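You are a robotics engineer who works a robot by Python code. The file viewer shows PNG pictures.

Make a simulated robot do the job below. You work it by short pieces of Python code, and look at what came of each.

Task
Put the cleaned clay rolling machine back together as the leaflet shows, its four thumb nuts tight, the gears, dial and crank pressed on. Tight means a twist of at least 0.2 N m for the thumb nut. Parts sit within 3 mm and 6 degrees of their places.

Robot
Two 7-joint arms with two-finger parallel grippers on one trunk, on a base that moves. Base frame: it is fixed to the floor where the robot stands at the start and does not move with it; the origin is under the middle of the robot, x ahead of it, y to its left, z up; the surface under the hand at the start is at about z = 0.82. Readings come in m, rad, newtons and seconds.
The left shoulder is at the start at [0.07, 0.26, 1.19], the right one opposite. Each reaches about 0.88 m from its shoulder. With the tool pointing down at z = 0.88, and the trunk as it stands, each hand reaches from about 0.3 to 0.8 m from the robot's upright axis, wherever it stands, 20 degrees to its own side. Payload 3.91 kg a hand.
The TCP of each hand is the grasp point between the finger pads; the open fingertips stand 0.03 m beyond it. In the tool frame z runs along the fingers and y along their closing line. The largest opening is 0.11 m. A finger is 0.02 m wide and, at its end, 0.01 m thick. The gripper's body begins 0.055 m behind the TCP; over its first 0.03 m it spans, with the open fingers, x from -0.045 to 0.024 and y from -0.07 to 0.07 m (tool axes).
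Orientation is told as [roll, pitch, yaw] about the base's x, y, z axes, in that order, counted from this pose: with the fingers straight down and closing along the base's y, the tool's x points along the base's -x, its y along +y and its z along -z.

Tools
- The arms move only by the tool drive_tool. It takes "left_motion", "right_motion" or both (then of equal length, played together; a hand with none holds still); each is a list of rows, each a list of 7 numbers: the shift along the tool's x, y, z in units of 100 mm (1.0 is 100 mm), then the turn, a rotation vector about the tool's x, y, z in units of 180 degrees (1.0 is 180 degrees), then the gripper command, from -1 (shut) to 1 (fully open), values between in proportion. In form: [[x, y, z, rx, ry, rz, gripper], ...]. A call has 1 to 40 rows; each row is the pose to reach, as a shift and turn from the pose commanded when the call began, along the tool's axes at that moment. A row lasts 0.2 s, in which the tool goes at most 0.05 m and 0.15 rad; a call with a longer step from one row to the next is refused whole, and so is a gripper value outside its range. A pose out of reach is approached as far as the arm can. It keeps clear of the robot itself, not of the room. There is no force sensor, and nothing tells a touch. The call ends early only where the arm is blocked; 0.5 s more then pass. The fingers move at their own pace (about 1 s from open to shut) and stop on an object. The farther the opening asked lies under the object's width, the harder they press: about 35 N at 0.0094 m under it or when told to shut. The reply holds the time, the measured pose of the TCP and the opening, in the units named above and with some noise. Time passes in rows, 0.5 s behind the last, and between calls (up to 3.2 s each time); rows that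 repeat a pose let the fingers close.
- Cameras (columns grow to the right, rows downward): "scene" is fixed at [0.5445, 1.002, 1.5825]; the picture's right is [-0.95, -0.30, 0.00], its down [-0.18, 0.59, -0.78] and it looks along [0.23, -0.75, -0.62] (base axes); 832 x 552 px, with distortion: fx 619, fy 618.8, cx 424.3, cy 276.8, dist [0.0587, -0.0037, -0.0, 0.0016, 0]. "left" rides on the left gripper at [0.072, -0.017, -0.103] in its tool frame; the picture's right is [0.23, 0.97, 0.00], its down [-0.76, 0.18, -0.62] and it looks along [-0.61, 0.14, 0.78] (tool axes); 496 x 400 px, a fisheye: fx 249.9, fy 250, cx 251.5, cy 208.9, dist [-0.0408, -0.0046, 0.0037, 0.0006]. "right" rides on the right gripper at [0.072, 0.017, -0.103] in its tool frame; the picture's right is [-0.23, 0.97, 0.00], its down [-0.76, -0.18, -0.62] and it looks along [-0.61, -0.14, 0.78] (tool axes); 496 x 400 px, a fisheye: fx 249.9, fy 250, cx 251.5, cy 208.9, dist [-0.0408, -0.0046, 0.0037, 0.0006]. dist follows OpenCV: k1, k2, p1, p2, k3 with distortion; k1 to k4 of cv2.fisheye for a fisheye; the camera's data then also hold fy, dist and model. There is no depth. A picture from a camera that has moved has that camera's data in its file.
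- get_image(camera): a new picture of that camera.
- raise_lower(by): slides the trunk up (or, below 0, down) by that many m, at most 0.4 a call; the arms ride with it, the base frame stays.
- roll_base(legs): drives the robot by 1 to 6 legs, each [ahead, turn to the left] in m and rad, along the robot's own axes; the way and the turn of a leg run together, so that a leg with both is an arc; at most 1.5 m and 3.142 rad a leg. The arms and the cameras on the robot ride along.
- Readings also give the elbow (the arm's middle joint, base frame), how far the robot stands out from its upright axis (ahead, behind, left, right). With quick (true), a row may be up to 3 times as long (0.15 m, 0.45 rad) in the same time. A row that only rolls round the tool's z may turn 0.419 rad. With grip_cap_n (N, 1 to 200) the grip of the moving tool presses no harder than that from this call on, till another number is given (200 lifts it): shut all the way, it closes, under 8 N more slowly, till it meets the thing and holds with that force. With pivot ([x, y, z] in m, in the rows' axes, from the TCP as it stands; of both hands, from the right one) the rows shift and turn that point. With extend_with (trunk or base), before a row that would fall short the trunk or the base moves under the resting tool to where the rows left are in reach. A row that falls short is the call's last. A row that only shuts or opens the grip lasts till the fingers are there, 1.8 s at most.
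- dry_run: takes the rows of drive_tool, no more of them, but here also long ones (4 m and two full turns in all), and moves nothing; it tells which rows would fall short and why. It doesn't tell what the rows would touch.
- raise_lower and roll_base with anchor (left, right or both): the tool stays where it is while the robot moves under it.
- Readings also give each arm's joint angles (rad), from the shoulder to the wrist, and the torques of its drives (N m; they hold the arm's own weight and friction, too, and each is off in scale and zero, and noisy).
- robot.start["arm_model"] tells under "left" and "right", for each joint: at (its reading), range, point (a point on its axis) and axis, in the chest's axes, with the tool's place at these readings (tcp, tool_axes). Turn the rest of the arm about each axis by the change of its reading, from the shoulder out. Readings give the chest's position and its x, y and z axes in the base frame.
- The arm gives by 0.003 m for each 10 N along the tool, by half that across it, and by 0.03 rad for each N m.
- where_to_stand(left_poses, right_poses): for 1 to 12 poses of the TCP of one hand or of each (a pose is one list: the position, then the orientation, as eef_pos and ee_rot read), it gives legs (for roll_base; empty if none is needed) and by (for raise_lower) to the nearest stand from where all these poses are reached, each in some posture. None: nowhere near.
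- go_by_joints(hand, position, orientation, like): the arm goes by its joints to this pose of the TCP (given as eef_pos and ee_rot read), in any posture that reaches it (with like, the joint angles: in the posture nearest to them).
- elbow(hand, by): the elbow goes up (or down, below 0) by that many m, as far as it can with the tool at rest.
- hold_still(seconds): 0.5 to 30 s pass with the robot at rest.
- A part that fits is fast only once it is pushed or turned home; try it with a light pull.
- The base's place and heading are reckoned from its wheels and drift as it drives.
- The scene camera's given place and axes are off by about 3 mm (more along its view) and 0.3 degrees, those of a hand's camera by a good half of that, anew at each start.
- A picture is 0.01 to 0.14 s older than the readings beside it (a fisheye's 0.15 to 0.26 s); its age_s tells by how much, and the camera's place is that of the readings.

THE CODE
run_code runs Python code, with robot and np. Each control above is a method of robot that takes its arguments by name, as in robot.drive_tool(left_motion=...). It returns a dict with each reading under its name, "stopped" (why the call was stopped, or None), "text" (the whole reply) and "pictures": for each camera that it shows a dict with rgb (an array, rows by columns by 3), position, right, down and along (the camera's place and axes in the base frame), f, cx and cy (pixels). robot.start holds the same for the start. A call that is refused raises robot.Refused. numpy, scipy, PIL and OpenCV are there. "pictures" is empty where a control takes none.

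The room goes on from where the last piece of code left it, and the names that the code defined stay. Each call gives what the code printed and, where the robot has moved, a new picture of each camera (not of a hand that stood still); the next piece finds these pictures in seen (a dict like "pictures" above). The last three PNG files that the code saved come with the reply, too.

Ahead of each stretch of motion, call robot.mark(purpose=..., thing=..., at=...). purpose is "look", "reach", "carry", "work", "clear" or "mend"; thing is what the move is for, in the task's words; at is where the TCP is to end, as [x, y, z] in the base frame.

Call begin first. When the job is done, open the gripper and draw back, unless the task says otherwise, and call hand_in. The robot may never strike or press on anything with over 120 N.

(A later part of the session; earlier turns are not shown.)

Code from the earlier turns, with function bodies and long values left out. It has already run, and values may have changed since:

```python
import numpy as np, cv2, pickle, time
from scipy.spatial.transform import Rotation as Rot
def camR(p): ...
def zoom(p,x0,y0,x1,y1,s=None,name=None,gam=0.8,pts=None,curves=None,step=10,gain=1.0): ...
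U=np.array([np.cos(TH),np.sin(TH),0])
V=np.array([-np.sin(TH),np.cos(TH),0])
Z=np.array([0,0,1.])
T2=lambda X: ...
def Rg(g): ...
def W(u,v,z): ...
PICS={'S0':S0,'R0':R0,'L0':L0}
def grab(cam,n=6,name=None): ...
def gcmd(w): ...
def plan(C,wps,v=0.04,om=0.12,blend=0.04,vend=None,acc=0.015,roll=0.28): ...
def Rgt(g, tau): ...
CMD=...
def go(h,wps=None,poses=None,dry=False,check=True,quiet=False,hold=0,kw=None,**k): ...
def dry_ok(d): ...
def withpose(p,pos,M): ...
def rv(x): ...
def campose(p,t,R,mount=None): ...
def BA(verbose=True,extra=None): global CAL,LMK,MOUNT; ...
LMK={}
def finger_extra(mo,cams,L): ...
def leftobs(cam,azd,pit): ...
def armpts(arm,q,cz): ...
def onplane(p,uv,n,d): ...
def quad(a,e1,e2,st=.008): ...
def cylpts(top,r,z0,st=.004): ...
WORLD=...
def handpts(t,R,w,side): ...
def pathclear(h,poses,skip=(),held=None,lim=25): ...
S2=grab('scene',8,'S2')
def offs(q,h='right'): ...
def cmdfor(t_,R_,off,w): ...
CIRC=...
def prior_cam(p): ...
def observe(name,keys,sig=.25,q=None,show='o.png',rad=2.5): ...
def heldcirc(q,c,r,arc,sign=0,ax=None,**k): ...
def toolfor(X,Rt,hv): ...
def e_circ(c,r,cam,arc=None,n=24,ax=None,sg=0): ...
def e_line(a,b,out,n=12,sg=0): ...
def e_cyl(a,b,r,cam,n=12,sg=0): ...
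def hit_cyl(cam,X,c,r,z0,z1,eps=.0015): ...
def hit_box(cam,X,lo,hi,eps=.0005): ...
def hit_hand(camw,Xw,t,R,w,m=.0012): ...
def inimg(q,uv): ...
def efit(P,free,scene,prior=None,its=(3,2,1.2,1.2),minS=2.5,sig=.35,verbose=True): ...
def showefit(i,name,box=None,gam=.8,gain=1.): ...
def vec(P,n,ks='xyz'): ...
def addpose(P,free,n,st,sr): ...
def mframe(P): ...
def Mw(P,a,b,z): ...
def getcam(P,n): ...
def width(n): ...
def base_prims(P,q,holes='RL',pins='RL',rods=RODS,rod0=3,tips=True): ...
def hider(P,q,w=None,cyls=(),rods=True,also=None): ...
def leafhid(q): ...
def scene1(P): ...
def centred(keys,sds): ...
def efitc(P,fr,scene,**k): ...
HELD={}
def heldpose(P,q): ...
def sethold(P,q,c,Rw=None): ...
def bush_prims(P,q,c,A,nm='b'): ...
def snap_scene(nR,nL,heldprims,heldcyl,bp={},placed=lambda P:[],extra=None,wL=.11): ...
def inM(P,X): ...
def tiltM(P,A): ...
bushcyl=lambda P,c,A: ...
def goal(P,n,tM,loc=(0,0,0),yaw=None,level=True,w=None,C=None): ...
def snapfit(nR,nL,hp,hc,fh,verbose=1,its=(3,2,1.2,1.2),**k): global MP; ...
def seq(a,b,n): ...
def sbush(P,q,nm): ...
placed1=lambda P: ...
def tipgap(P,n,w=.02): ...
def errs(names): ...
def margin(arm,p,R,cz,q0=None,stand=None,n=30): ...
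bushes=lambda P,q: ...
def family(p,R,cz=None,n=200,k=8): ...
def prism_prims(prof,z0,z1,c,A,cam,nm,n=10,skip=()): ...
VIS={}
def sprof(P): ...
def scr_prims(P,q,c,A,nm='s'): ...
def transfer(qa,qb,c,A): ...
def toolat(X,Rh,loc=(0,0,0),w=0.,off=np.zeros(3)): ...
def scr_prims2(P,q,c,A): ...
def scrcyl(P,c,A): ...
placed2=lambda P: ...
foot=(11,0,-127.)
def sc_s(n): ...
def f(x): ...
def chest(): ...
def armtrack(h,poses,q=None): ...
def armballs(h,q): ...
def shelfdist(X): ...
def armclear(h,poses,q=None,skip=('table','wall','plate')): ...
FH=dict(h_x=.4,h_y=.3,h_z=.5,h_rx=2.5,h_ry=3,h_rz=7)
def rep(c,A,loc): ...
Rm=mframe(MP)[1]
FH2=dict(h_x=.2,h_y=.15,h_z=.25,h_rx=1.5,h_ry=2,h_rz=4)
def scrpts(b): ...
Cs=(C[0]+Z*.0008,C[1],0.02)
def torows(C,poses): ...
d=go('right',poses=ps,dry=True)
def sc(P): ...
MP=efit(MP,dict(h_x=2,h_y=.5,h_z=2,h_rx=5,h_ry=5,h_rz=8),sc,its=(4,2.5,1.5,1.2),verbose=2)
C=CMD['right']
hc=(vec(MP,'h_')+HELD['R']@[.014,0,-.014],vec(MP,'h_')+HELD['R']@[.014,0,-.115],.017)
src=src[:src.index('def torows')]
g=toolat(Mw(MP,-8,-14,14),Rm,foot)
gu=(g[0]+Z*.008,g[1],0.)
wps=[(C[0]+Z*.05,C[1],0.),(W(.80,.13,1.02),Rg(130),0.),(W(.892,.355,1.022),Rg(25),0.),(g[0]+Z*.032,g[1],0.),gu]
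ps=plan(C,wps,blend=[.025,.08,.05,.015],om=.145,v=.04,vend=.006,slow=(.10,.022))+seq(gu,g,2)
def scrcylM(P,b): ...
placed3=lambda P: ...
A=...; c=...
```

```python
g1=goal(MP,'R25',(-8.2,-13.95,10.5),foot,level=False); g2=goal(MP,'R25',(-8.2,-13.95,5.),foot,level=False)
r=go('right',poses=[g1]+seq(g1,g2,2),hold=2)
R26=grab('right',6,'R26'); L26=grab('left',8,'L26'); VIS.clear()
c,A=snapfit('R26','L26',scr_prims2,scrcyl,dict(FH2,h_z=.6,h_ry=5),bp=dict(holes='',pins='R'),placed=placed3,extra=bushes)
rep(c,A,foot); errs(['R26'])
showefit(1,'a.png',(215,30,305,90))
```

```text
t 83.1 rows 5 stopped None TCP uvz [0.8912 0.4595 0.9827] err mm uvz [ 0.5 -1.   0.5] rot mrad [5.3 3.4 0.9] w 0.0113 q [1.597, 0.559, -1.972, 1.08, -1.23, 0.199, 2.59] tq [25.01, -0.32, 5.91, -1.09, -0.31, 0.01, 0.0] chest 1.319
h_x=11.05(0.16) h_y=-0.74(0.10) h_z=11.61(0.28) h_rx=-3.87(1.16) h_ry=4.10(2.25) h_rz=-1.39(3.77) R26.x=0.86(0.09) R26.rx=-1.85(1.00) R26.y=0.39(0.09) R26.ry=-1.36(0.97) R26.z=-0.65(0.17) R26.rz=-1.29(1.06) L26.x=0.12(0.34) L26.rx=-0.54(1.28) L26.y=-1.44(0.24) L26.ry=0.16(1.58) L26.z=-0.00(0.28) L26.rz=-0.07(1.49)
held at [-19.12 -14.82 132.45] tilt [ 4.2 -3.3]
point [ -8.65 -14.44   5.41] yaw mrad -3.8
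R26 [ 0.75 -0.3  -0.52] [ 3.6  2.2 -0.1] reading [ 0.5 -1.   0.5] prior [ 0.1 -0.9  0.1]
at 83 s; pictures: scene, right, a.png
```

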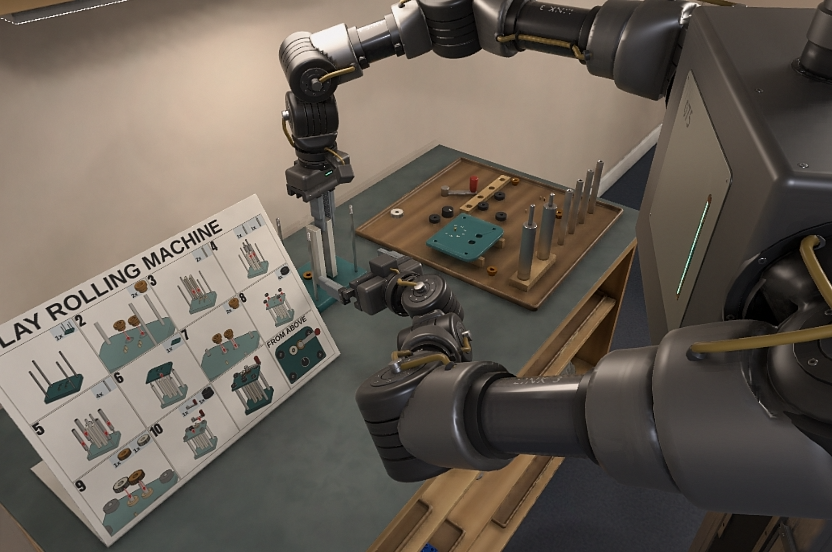

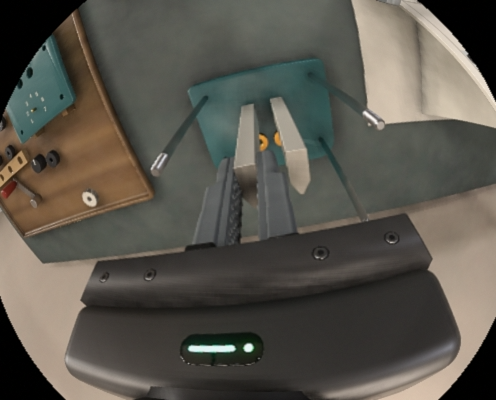

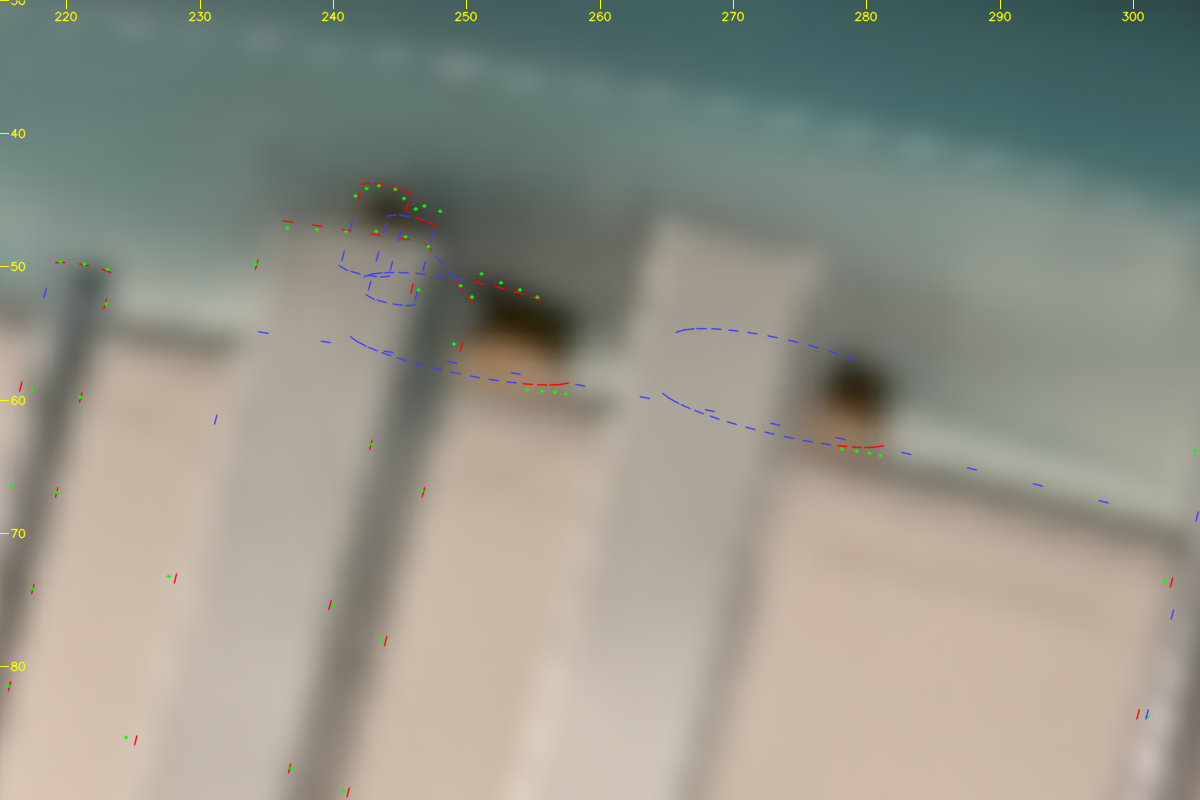

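```python
C=CMD['right']; g=(C[0]-Z*.006+V*.0004+U*.0003,C[1],0.)
r=go('right',poses=seq(C,g,3),hold=1)
L27=grab('left',8,'L27'); zoom(L27,215,30,305,90,name='a.png')
WORLD['scrR']=scrpts(-14)
C=CMD['right']
def rollwps(tipw,gam,tau,depth,w):
    R=Rgt(gam,tau); return (tipw-Z*depth-R[:,2]*.031,R,w)
def thin(ps,n=40): return [ps[i] for i in np.unique(np.linspace(0,len(ps)-1,min(n,len(ps))).round().astype(int))]
for key,dep in (('rollS tip',.018),('rollL tip',.025)):
  for gam,tau in [(160,0),(160,15),(160,25),(130,15),(130,25),(100,15),(100,25)]:
    g=rollwps(LMK[key],gam,tau,dep,.03)
    wps=[(np.r_[C[0][:2],1.04],C[1],.03),(W(.85,.36,1.04),Rgt(gam*.3,tau*.3),.03),(g[0]+U*.04+Z*.03,g[1],.03),(g[0]+Z*.03,g[1],.03),g,(g[0]+Z*.035,g[1],0),(g[0]+Z*.05+U*.1,g[1],0),(W(.88,.33,g[0][2]+.04),Rgt(90,tau),0),(W(.925,.46,g[0][2]+.02),Rgt(90,tau),0)]
    ps=plan(C,wps,blend=.002,v=.08,om=.3,acc=.05); print(key,gam,tau,end=' '); go('right',poses=thin(ps),dry=True)
```

```text
t 84.0 rows 4 stopped None TCP uvz [0.8913 0.4603 0.9774] err mm uvz [ 0.3 -0.6  1.2] rot mrad [1.3 1.5 1.9] w 0.0113 q [1.587, 0.552, -1.972, 1.07, -1.225, 0.195, 2.588] tq [23.77, -0.14, 5.26, -1.33, -0.13, 0.19, -0.11] chest 1.3191
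rollS tip 160 0 20 rows: right hand would fall short: row 10, 11, 12, 13, 14 (row 10: joint 3, 5 at its end (1 is at the shoulder); short by 0.009 m and 0.052 rad; another posture of the arm reaches the last pose; with extend_with the robot looks for a place from which the rows are in reach)
rollS tip 160 15 20 rows: right hand would fall short: row 11, 12, 13 (row 11: joint 3, 5 at its end (1 is at the shoulder); short by 0.044 m and 0.227 rad; another posture of the arm reaches the last pose; with extend_with the robot looks for a place from which the rows are in reach)
rollS tip 160 25 20 rows: right hand would fall short: row 11, 12, 13 (row 11: joint 3, 5 at its end (1 is at the shoulder); short by 0.025 m and 0.122 rad; another posture of the arm reaches the last pose; with extend_with the robot looks for a place from which the rows are in reach)
rollS tip 130 15 18 rows: right hand would fall short: row 17, 18 (row 17: joint 1, 2 at its end (1 is at the shoulder); short by 0.018 m and 0.0 rad; another posture of the arm reaches the last pose; with extend_with the robot looks for a place from which the rows are in reach)
rollS tip 130 25 18 rows: right hand would fall short: row 17, 18 (row 17: joint 1, 2 at its end (1 is at the shoulder); short by 0.016 m and 0.0 rad; another posture of the arm reaches the last pose; with extend_with the robot looks for a place from which the rows are in reach)
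rollS tip 100 15 16 rows: every row is in reach
rollS tip 100 25 16 rows: every row is in reach
rollL tip 160 0 20 rows: right hand would fall short: row 12 (row 12: joint 3, 4 at its end (1 is at the shoulder); short by 0.019 m and 0.0 rad; another posture of the arm reaches the last pose; with extend_with the robot looks for a place from which the rows are in reach)
rollL tip 160 15 20 rows: every row is in reach
rollL tip 160 25 20 rows: every row is in reach
rollL tip 130 15 17 rows: every row is in reach
rollL tip 130 25 17 rows: every row is in reach
rollL tip 100 15 15 rows: every row is in reach
rollL tip 100 25 16 rows: every row is in reach
at 84 s; pictures: scene, right, a.png
```

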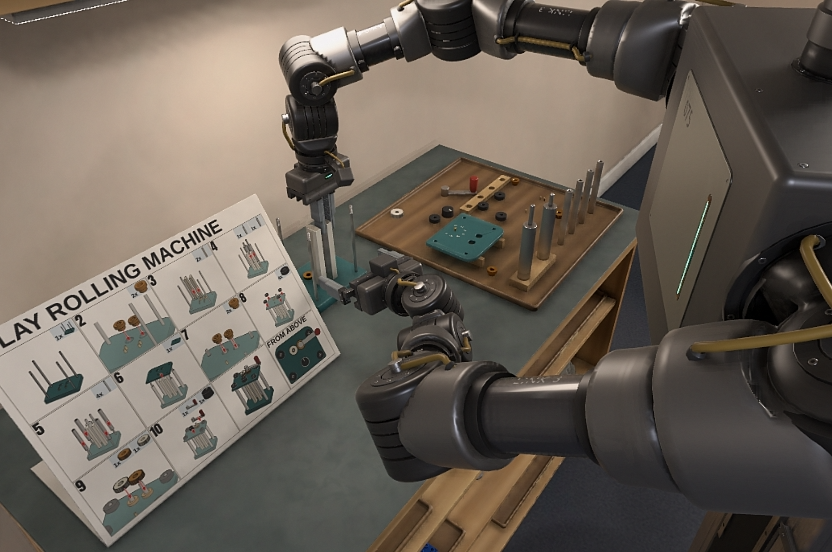

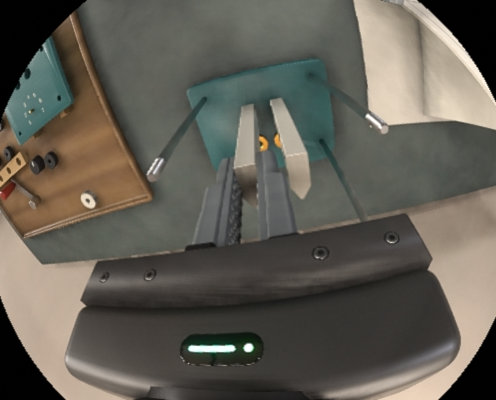

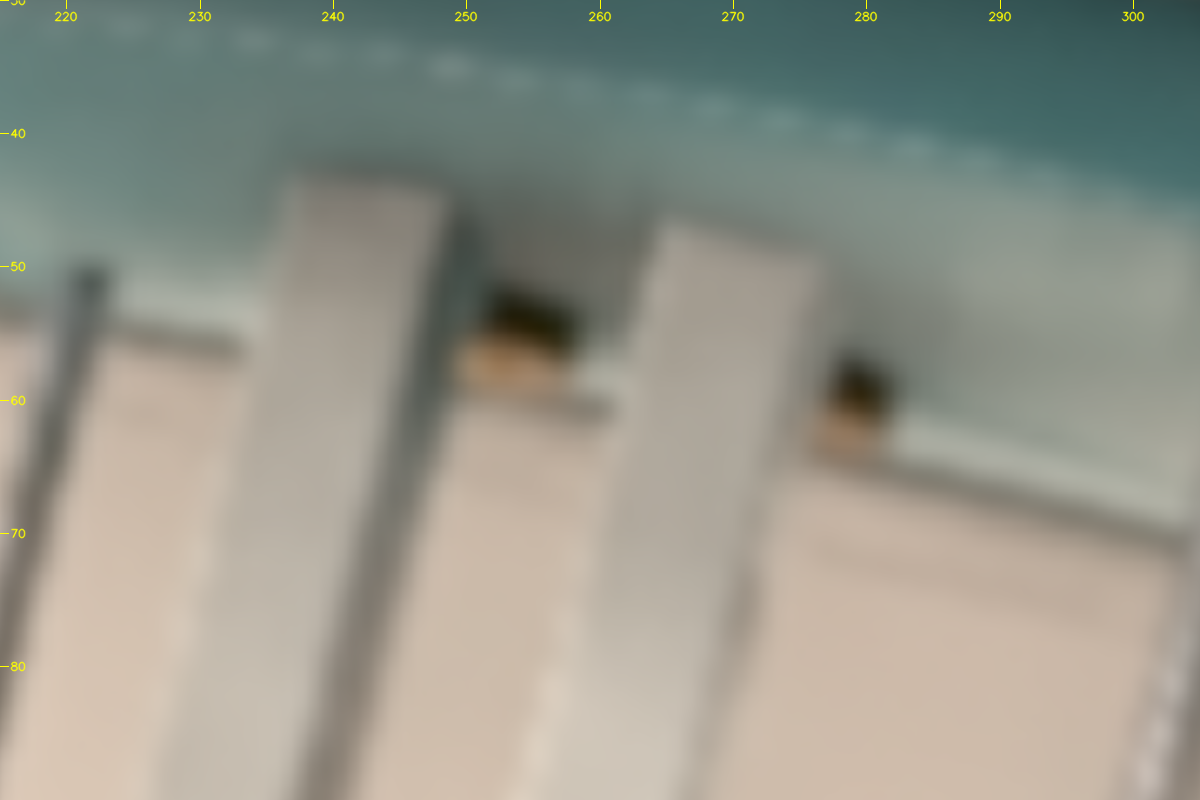

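```python
Cs=(C[0]+Z*.0008,C[1],0.017)
g=rollwps(LMK['rollS tip'],97,18,-.012,.03)
wps=[(np.r_[C[0][:2],1.04],C[1],.018),(W(.84,.36,1.045),Rgt(30,5),.03),(g[0]+U*.06+Z*.02,g[1],.03),g]
ps=plan(Cs,wps,blend=[.02,.06,.05],om=.14,v=.04,vend=.005)
print(len(ps),pathclear('right',[Cs]+ps,skip=('table',)),armclear('right',[Cs]+ps)); d=go('right',poses=[Cs]+ps,dry=True)
```

```text
18 {'NR': (19.9, 'finger', 3), 'scrL': (2.3, 'finger', 2), 'scrR': (2.0, 'finger', 0), 'rollS': (15.7, 'finger', 18)} {'shelf': (31.0, 1, 3), 'qend': [1.92, 1.96, -1.91, 2.24, -1.46, 0.14, 0.62], 'ikerr': np.float64(0.0)}
19 rows: every row is in reach
at 84 s; pictures: scene
```

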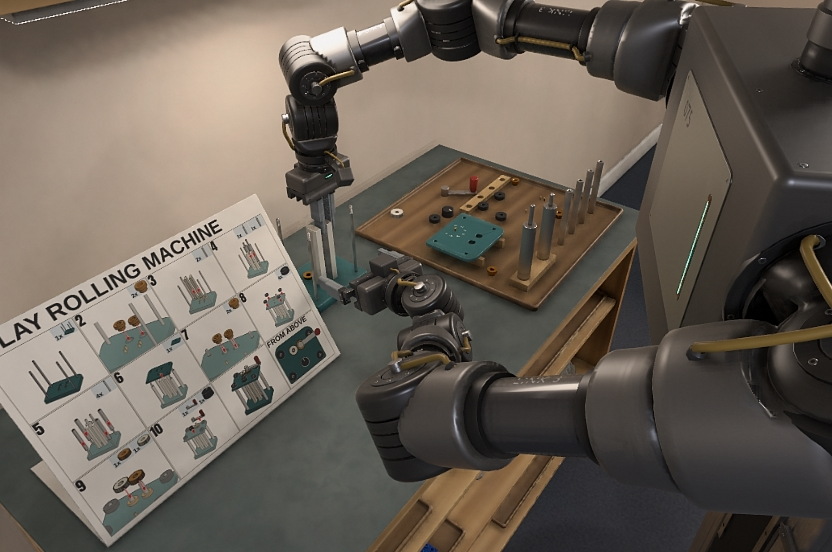

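```python
robot.mark(purpose='clear',thing='second scraper',at=[float(x) for x in wps[0][0]])
r=go('right',poses=[Cs])
robot.mark(purpose='reach',thing='short roller',at=[float(x) for x in g[0]-Z*.03])
r=go('right',poses=ps,hold=2); print(T2(np.array(r['right_elbow'])))
R28=grab('right',6,'R28'); L28=grab('left',6,'L28'); zoom(R28,170,20,340,250,name='a.png')
```

```text
t 85.1 rows 1 stopped None TCP uvz [0.8917 0.4601 0.9777] err mm uvz [ 0.6 -0.8  0.7] rot mrad [3.3 1.4 1.9] w 0.0175 q [1.588, 0.553, -1.972, 1.07, -1.225, 0.195, 2.587] tq [25.0, -0.34, 5.48, -1.24, -0.31, 0.22, -0.1] chest 1.319
t 89.4 rows 20 stopped None TCP uvz [0.5857 0.16   1.0242] err mm uvz [-1.   1.4 -2.1] rot mrad [ 1.8  0.2 -3.6] w 0.0305 q [1.599, 1.934, -1.756, 2.236, -1.269, 0.154, 0.621] tq [1.92, -1.17, 7.17, 1.17, 0.01, 0.49, 0.01] chest 1.3217
[ 0.3962 -0.0512  1.3137]
at 89 s; pictures: scene, right, a.png
```

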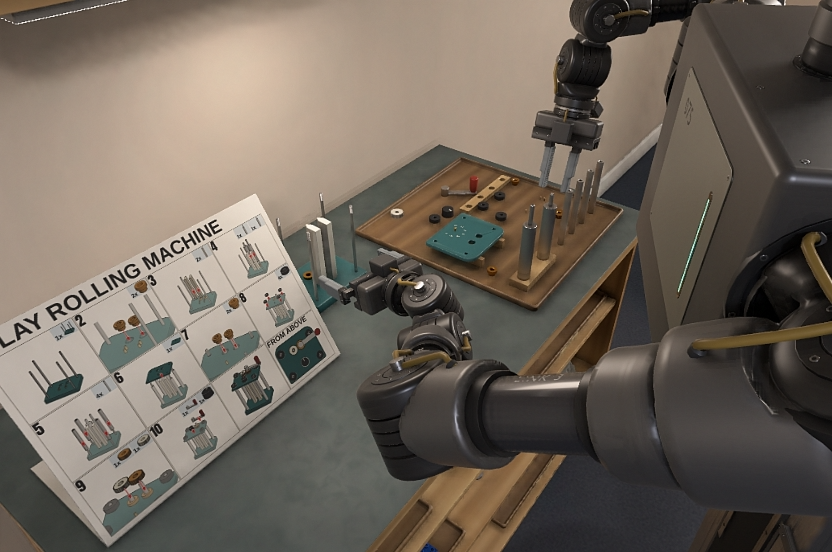

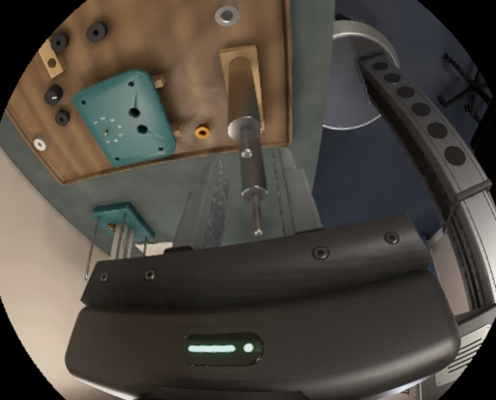

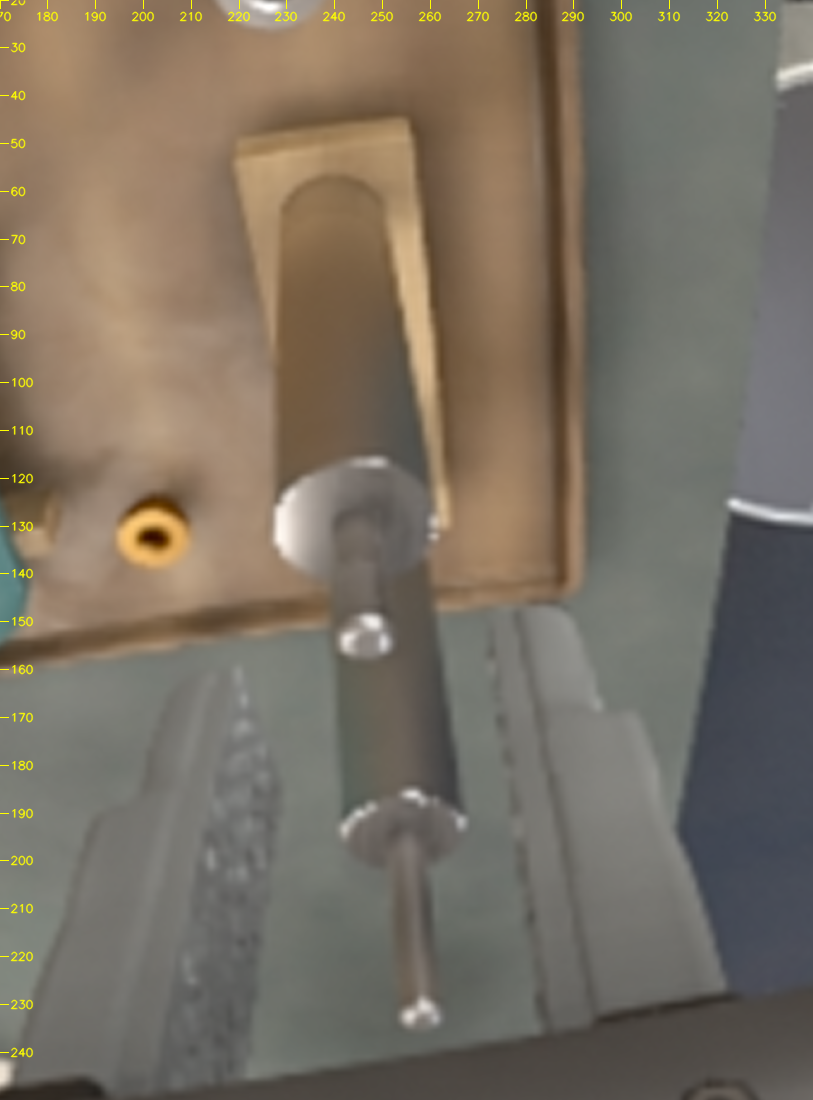

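```python
observe('R28',['nut2','nut3','nut4','c1','c2','c3','c4','h1','h2','bushA','gearW'],rad=3,show=None)
CIRC['sp4']=(.0035,0); CIRC['sp3']=(.0035,0)
x,ix,sd=BA(1,finger_extra)
MP.update(rR=13.,rL=120.,rs=4.,rTS=25.5,rTL=41.7,rB=12.,rSu=585.6,rSv=168.,rLu=585.5,rLv=248.,rz=959.3,rSrx=0.,rSry=0.,rSrz=0.,rLrx=0.,rLry=0.,rLrz=0.)
def roll_prims(P,q,c,A,kind,nm='r',low=False):
    cam=q['position']; z=A[:,2]*1e-3; T=P['rT'+kind]; R_=P['rR']*1e-3; rs=P['rs']*1e-3; h=(cam-c)@A[:,2]*1e3; pr={}
    pr[nm+'body']=e_cyl(c-z*3,c-z*(P['rL']-4),R_,cam,16); pr[nm+'shaft']=e_cyl(c+z*4,c+z*(T-2.5),rs,cam,5)
    if h>0: pr[nm+'sh']=e_circ(c-z*.3,R_-.0002,cam,[-80,-30,30,80],36,A); pr[nm+'bot']=e_circ(c-z*(P['rL']-.3),R_-.0002,cam,[105,255],36,A)
    elif h<-P['rL']: pr[nm+'bot']=e_circ(c-z*(P['rL']-.3),R_-.0002,cam,[-75,-30,30,75],36,A)
    else: pr[nm+'bot']=e_circ(c-z*(P['rL']-.3),R_-.0002,cam,[105,255],36,A); pr[nm+'sh']=e_circ(c-z*.3,R_-.0002,cam,[105,255],36,A)
    if h>T: pr[nm+'tip']=e_circ(c+z*(T-.6),rs-.0002,cam,[-70,70],20,A)
    if low and q['cam']=='left': pr[nm+'low']=e_cyl(c-z*(P['rL']+3),c-z*(P['rL']+P['rB']-1.5),rs,cam,4); pr[nm+'lowb']=e_circ(c-z*(P['rL']+P['rB']),rs-.001,cam,[120,240],16,A)
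    return pr
def rollcyl_(P,c,kind): return [(c,.0142,c[2]-P['rL']*1e-3,c[2]),(c,.005,c[2],c[2]+P['rT'+kind]*1e-3)]
def sc(P):
    out=[]
    for n in ('R28','R0','S2','L0'):
        q=CAL[n] if n!='S2' else withpose(S2,CAL['S0']['position'],camR(CAL['S0'])); pr={}; cy=[]
        for k in 'SL':
            c=W(P['r%su'%k],P['r%sv'%k],P['rz'])*1e-3; a=roll_prims(P,q,c,rv(vec(P,'r%sr'%k)),k,k); pr.update(a); cy+=[(''.join(a),)+z for z in rollcyl_(P,c,k)]
        out.append((q,pr,hider(P,q,{'R28':.03,'R0':.11,'L0':.11}.get(n),cy,rods=False)))
    return out
MP=efit(MP,dict(rR=1,rL=3,rs=.3,rTS=1,rTL=1,rSu=3,rSv=3,rLu=3,rLv=3,rz=2,rSrx=8,rSry=8,rLrx=8,rLry=8),sc,its=(3,2,1.2,1.2),verbose=2)
showefit(0,'a.png'); showefit(2,'b.png')
```

```text
nut2 d px [0.48 0.32] r 3.16 rms 0.06 48
nut3 d px [0.22 0.54] r 3.28 rms 0.14 48
nut4 d px [0.55 0.06] r 3.23 rms 0.07 48
c1 d px [-0.01 -0.13] r 3.0 rms 0.06 48
c2 d px [0.33 0.26] r 3.39 rms 0.06 48
c3 d px [0.66 0.08] r 3.14 rms 0.07 48
c4 d px [ 0.08 -0.2 ] r 3.04 rms 0.08 48
h1 d px [0.24 0.33] r 7.41 rms 0.09 48
h2 d px [0.2  0.15] r 7.3 rms 0.08 48
bushA d px [ 0.07 -0.06] r 4.47 rms 0.14 48
gearW d px [ 0.63 -0.11] r 4.05 rms 0.12 48
cost 112.14347716236304 dof 532
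right [ 0.76  1.06 -0.94 -3.66  3.07  1.54] +- [0.24 0.16 0.38 0.84 1.11 0.95]
left [ 1.05  0.69 -2.1   0.09  1.08  3.79] +- [0.79 0.77 0.93 1.87 1.89 1.73]
scene [ 3.54 -4.56 -0.95  2.86 -1.35  4.45] +- [2.38 1.88 2.22 1.72 1.84 1.83]
odo [-4.86  2.98  2.63] +- [0.82 0.72 1.91]
L0 rms 0.25 [ 0.2  0.1  0.1 -0.  -0.4  0.6] []
L2 rms 0.57 [-0.2  0.1 -0.2 -0.1  0.3  0. ] []
R0 rms 0.18 [-0.2 -0.1 -0.1 -0.4  0.   0.4] []
R1 rms 0.2 [-0.  -0.3 -0.3  0.5 -0.2  0.2] []
R15 rms 0.1 [-0.3 -0.3 -0.4 -0.5  0.8 -1.5] []
R16 rms 0.07 [ 0.5  0.1  0.4  0.5 -0.3  0. ] []
R2 rms 0.1 [-0.4 -0.8 -0.1 -0.3  0.3  1.4] []
R28 rms 0.1 [-0.3 -0.3  0.5 -0.3 -0.5 -0.4] []
R3 rms 0.07 [-0.  -0.   0.3 -0.1  0.1  0.1] []
R4 rms 0.04 [ 0.6  0.5  0.1  0.6 -0.2 -0.3] []
R9 rms 0.13 [ 0.3  1.1 -0.3 -0.1 -0.7 -0.9] []
S0 rms 0.22  []
rR=12.33(0.06) rL=121.11(0.41) rs=3.88(0.13) rTS=25.42(0.38) rTL=41.62(0.57) rSu=585.87(0.10) rSv=167.81(0.20) rLu=585.67(0.13) rLv=247.92(0.20) rz=960.16(0.26) rSrx=-0.22(2.30) rSry=0.89(1.66) rLrx=-1.93(3.07) rLry=1.40(2.15)
   Sbody:32/0.05/0.14 Sshaft:6/-0.02/0.34 Ssh:10/0.20/0.38 Sbot:15/-0.16/0.16 Stip:7/0.22/0.22 Lbody:18/0.09/0.23 Lshaft:7/-0.06/0.25 Lsh:10/0.62/0.62
   Sbody:32/0.09/0.10 Sshaft:8/-0.11/0.32 Ssh:10/-0.37/0.41 Sbot:14/-0.01/0.06 Stip:7/-0.10/0.11 Lbody:21/0.01/0.07 Lshaft:9/0.05/0.14 Lsh:10/-0.04/0.07 Lbot:5/-0.04/0.08 Ltip:1/-0.05/0.05
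   Sbody:30/-0.00/0.15 Sshaft:10/0.14/0.20 Ssh:10/-0.09/0.12 Sbot:15/0.10/0.13 Stip:7/-0.05/0.26 Lbody:31/0.03/0.12 Lshaft:10/0.04/0.25 Lsh:10/-0.30/0.30 Lbot:15/0.07/0.07 Ltip:7/0.00/0.22
   Sbody:26/0.04/0.24 Sshaft:6/0.10/0.21 Ssh:10/-0.57/0.73 Sbot:15/-0.18/0.18 Stip:7/-0.34/0.36 Lbody:31/0.13/0.24 Lshaft:9/0.12/0.33 Lsh:10/-0.24/0.24 Lbot:15/-0.41/0.41 Ltip:7/0.20/0.35
at 89 s; pictures: a.png, b.png
```

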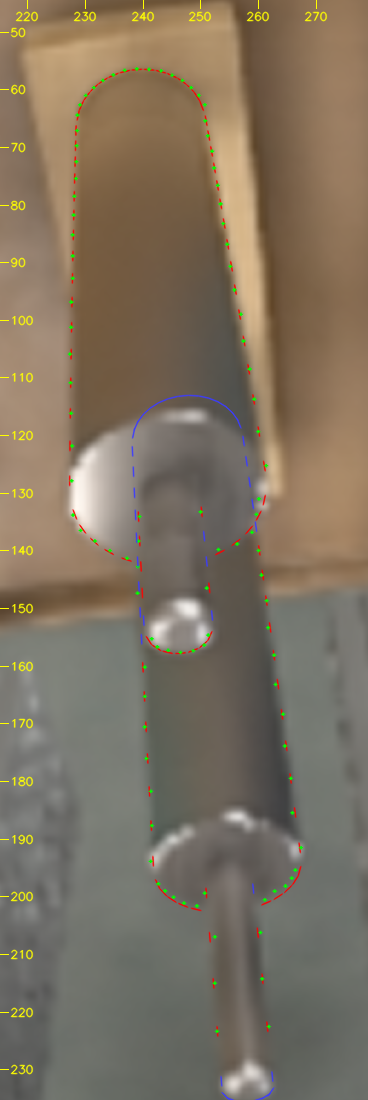

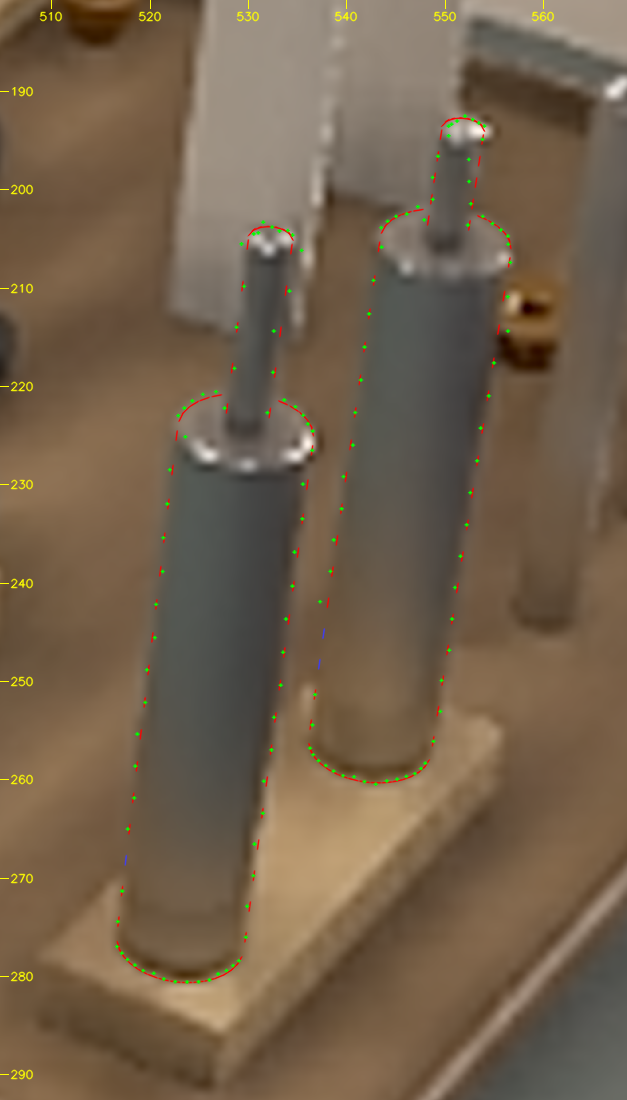

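```python
def mpcam(n): addpose(MP,{},n,1,1); return getcam(MP,n)
def grasp_goal(n,X,Rt,hv,w):
    """X: point in the tray fit's frame seen in picture n; put it at hv (mm) in the tool"""
    q=mpcam(n); Xm,_=transfer(CAL[n],q,X,np.eye(3)); off=offs(q)
    return (Xm-Rt@np.array(hv)*1e-3-off[0],Rt,w)
Rr=CMD['right'][1]; cS=W(MP['rSu'],MP['rSv'],MP['rz'])*1e-3
g=grasp_goal('R28',cS+Z*.0075,Rr,(2.8,-.75,31),.02); print(T2(g[0]-CMD['right'][0]))
ps=plan(CMD['right'],[g],v=.015,acc=.007,vend=.002); print(pathclear('right',ps,skip=('table',)))
r=go('right',poses=ps+[(g[0],g[1],0.0)],kw=dict(grip_cap_n=200))
R29=grab('right',6,'R29'); q=mpcam('R29'); sethold(MP,q,q['T'][0]+q['T'][1]@np.array([2.8,-.75,31])*1e-3-Z*.0075)
def heldonly(n,prims,fh,w,its=(4,2.5,1.5,1.2),verbose=2):
    global MP
    def sc(P):
        q=getcam(P,n); c,A=heldpose(P,q); return [(q,prims(P,q,c,A),lambda nm,X:hit_hand(q['position'],X,*q['T'],w,.0006))]
    MP=efit(MP,fh,sc,its=its,verbose=verbose); c,A=heldpose(MP,getcam(MP,n)); print(T2(c),tiltM(MP,A)); return c,A
rollS=lambda P,q,c,A:roll_prims(P,q,c,A,'S')
c,A=heldonly('R29',rollS,dict(h_x=2,h_y=.6,h_z=1.5,h_rx=6,h_ry=6),.007); showefit(0,'a.png',(200,40,300,220))
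```

```text
[ 0.0006  0.002  -0.0271]
{'rollS': (6.7, 'finger', 3)}
t 91.2 rows 5 stopped None TCP uvz [0.5862 0.159  0.9985] err mm uvz [-1.1 -1.6 -0.6] rot mrad [-1.  -1.1 -0.9] w 0.007 q [1.541, 1.908, -1.838, 2.206, -1.152, 0.096, 0.59] tq [1.21, -0.29, 6.26, 0.97, 0.23, 0.27, -0.07] chest 1.3199
h_x=4.58(0.48) h_y=-0.44(0.19) h_z=38.21(0.89) h_rx=0.96(4.04) h_ry=4.23(2.54)
   rbody:31/-0.01/0.16 rbot:15/0.00/0.08 rtip:2/-0.03/0.41
[0.5857 0.1679 0.9608] [4.3114 0.5059]
at 91 s; pictures: scene, right, a.png
```

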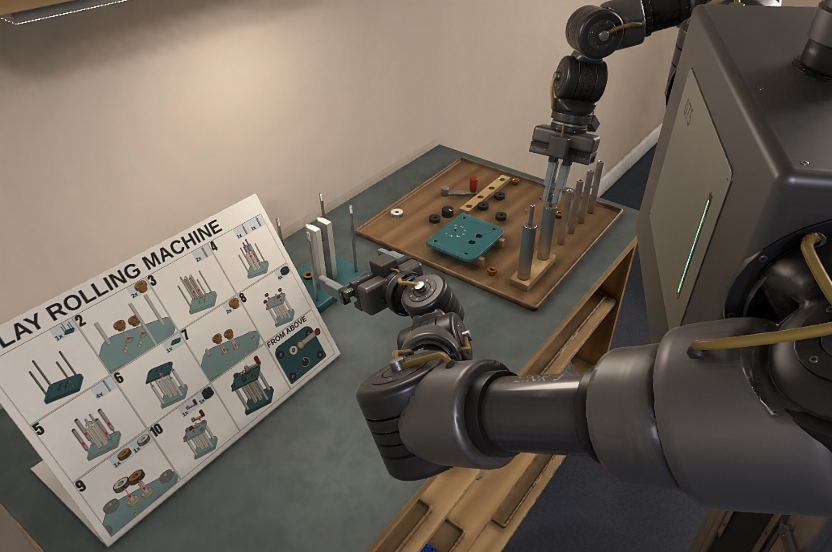

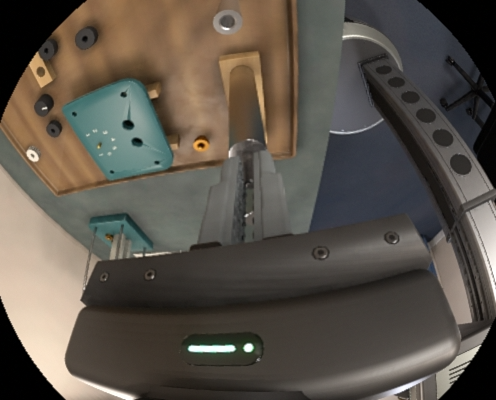

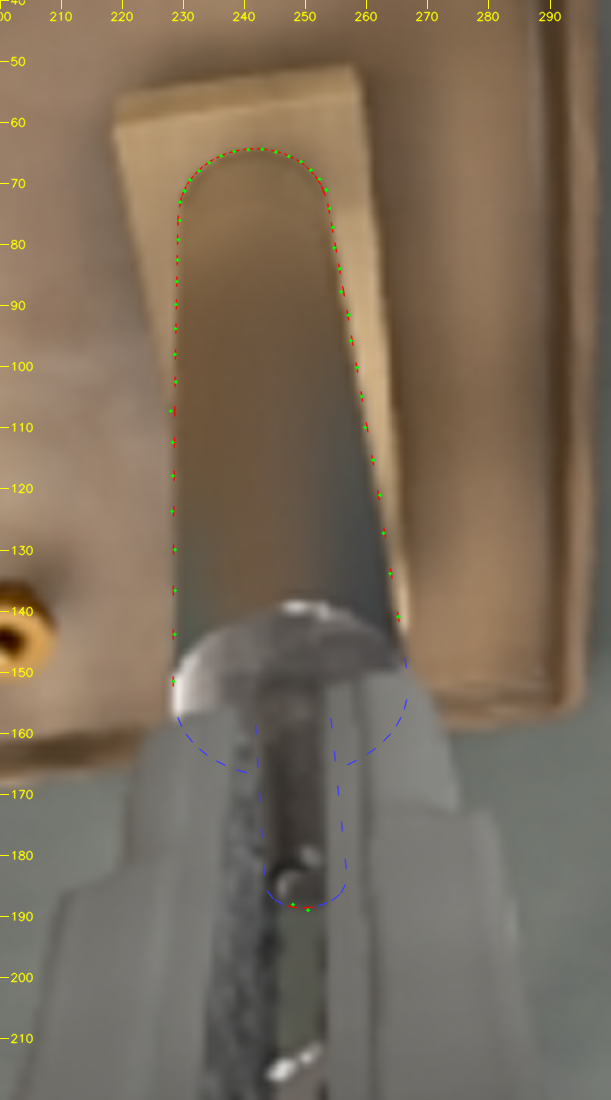

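```python
import inspect
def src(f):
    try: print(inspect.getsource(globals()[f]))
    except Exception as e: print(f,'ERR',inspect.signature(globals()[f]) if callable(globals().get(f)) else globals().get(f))
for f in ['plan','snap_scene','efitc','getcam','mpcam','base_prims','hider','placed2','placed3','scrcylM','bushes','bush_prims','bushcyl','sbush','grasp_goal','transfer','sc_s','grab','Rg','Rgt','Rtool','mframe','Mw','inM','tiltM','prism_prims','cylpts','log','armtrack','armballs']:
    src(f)
print({k:round(v,2) for k,v in MP.items() if '.' not in k})
print(FH,FH2)
```

```text
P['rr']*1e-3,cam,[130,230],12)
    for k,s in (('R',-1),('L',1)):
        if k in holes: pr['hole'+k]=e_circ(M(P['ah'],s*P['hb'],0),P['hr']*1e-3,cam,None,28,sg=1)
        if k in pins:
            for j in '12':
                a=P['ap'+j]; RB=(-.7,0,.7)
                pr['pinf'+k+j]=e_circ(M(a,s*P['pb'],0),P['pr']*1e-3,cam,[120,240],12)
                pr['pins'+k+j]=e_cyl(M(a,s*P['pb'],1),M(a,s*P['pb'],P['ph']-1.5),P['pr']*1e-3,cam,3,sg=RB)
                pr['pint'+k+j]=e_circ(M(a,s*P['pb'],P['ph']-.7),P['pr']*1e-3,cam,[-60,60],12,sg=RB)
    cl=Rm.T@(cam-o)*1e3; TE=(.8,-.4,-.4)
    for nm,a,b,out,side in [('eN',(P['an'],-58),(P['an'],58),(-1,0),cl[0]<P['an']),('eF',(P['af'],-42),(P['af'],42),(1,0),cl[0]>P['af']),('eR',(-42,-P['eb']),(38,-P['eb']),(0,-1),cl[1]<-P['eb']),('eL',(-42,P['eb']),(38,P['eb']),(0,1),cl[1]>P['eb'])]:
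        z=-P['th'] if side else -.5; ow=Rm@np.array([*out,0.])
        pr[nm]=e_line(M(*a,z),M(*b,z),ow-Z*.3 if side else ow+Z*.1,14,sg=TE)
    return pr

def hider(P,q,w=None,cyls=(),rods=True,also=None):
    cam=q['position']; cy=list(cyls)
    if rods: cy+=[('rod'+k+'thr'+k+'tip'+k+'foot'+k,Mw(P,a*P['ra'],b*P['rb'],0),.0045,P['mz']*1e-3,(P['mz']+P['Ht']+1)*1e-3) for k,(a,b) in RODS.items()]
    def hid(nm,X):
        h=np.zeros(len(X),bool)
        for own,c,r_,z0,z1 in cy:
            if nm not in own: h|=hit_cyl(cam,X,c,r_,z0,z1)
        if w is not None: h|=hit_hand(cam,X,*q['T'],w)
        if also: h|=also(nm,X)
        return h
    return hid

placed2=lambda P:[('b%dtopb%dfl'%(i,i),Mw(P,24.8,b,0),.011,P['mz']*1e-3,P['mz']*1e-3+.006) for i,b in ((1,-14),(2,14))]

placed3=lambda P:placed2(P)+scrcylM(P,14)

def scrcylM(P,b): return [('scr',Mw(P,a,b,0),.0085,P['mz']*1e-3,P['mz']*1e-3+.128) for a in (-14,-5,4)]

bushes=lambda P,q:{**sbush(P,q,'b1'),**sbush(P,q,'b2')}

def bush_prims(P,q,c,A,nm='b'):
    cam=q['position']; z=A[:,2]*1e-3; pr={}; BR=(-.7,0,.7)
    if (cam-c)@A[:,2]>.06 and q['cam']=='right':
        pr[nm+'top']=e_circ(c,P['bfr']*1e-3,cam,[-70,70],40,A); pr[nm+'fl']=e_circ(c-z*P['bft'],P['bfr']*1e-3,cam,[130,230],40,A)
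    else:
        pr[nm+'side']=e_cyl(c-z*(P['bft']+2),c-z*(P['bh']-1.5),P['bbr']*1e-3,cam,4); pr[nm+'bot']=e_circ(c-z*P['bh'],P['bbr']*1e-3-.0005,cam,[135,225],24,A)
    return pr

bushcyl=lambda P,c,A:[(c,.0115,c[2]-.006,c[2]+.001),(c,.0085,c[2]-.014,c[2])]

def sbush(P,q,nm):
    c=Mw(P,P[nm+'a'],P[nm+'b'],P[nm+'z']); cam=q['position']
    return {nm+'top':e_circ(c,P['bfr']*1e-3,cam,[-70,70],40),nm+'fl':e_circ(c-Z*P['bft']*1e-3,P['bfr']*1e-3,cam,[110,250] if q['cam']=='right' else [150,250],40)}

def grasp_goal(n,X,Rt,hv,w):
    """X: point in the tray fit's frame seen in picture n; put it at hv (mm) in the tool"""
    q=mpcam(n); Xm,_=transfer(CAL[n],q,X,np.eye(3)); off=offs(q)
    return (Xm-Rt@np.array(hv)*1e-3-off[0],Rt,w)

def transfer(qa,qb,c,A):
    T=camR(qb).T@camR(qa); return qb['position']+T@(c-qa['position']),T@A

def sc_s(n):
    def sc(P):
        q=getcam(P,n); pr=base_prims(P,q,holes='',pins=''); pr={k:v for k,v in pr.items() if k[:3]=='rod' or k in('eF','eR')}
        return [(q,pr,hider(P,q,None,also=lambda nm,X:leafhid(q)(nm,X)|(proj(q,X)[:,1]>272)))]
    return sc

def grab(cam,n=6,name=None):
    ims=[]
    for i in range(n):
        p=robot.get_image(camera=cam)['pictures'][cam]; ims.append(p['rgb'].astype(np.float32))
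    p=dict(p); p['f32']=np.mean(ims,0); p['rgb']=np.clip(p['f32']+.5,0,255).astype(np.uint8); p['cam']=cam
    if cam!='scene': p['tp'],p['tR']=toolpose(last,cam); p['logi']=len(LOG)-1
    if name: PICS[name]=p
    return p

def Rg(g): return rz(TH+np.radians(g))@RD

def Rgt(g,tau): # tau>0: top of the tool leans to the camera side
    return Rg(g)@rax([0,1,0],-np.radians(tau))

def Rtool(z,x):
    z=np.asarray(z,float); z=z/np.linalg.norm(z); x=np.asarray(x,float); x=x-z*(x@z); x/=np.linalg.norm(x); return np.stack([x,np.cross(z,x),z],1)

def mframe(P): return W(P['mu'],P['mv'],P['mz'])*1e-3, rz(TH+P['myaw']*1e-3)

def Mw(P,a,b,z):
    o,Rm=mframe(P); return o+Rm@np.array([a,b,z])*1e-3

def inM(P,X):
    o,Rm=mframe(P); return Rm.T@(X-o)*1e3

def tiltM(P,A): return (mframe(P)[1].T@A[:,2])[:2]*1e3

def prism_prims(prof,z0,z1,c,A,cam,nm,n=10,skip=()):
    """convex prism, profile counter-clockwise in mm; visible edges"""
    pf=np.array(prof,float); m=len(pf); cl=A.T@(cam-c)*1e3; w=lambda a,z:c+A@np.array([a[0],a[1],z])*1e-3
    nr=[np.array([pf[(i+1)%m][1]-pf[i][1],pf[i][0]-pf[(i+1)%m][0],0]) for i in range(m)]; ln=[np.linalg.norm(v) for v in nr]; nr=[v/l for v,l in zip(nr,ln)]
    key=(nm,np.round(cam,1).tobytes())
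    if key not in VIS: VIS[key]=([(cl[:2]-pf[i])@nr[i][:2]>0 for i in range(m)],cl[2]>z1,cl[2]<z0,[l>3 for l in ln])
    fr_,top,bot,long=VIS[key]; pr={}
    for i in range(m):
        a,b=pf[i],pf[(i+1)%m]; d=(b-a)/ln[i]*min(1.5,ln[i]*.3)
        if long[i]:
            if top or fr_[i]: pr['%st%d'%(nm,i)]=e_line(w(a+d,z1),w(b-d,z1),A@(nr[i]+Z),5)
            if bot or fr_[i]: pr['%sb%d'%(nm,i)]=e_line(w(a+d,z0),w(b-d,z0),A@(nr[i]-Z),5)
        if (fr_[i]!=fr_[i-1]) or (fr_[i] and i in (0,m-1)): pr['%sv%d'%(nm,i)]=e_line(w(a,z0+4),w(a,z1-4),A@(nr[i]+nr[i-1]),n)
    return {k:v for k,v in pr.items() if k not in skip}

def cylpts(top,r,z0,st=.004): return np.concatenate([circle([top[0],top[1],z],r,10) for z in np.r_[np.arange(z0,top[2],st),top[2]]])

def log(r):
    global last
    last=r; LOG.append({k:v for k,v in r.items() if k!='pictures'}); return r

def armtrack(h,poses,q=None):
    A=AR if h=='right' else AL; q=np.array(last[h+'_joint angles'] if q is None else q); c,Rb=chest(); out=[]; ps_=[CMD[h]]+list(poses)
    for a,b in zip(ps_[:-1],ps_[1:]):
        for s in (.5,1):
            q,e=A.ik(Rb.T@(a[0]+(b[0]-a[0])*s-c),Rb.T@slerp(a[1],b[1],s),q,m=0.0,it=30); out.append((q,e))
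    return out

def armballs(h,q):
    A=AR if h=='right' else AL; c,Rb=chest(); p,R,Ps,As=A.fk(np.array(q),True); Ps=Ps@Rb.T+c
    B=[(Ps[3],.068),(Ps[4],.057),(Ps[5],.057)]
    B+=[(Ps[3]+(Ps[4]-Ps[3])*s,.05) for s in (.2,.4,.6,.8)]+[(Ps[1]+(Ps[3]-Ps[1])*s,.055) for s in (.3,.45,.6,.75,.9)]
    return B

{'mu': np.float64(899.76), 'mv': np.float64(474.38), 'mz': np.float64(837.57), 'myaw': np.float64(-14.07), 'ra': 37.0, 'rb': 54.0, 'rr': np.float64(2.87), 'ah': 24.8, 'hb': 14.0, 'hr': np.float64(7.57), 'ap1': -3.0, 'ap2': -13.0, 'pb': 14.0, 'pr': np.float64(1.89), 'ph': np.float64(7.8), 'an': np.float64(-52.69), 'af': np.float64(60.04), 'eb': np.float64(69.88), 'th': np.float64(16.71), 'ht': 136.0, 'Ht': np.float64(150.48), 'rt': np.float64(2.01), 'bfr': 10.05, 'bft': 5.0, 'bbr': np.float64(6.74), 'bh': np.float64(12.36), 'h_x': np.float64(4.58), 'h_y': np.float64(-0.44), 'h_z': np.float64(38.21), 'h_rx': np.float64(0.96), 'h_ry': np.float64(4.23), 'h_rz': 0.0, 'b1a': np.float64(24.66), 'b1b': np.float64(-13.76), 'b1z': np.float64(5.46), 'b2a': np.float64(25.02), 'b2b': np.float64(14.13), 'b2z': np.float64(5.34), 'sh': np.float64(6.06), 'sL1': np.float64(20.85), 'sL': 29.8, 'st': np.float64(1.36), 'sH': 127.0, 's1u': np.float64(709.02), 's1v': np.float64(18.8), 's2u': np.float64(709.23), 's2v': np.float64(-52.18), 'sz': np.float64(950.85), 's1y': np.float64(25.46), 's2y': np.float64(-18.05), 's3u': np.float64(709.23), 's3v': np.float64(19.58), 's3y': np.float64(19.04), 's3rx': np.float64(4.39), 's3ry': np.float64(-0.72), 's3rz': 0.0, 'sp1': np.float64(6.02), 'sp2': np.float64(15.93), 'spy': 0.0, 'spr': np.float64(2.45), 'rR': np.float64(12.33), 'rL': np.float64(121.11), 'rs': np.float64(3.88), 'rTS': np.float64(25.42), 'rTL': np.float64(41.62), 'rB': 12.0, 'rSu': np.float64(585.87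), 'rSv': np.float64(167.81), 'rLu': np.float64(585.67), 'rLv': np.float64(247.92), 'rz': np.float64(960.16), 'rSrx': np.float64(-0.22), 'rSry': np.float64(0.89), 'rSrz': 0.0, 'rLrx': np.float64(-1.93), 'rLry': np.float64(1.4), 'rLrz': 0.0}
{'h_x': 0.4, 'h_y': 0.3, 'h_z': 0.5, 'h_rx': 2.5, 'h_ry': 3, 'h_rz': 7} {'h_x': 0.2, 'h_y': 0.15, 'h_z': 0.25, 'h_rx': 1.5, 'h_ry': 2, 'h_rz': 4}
at 91 s; pictures: none, as the robot has not moved
```

```python
grab('scene',4,'S5'); grab('right',3,'R30'); grab('left',3,'L30')
zoom(PICS['S5'],0,0,832,552,name='a.png',step=50); zoom(PICS['R30'],0,0,496,400,name='b.png',step=50); zoom(PICS['L30'],0,0,496,400,name='c.png',step=50)
```

```text
at 91 s; pictures: a.png, b.png, c.png
```

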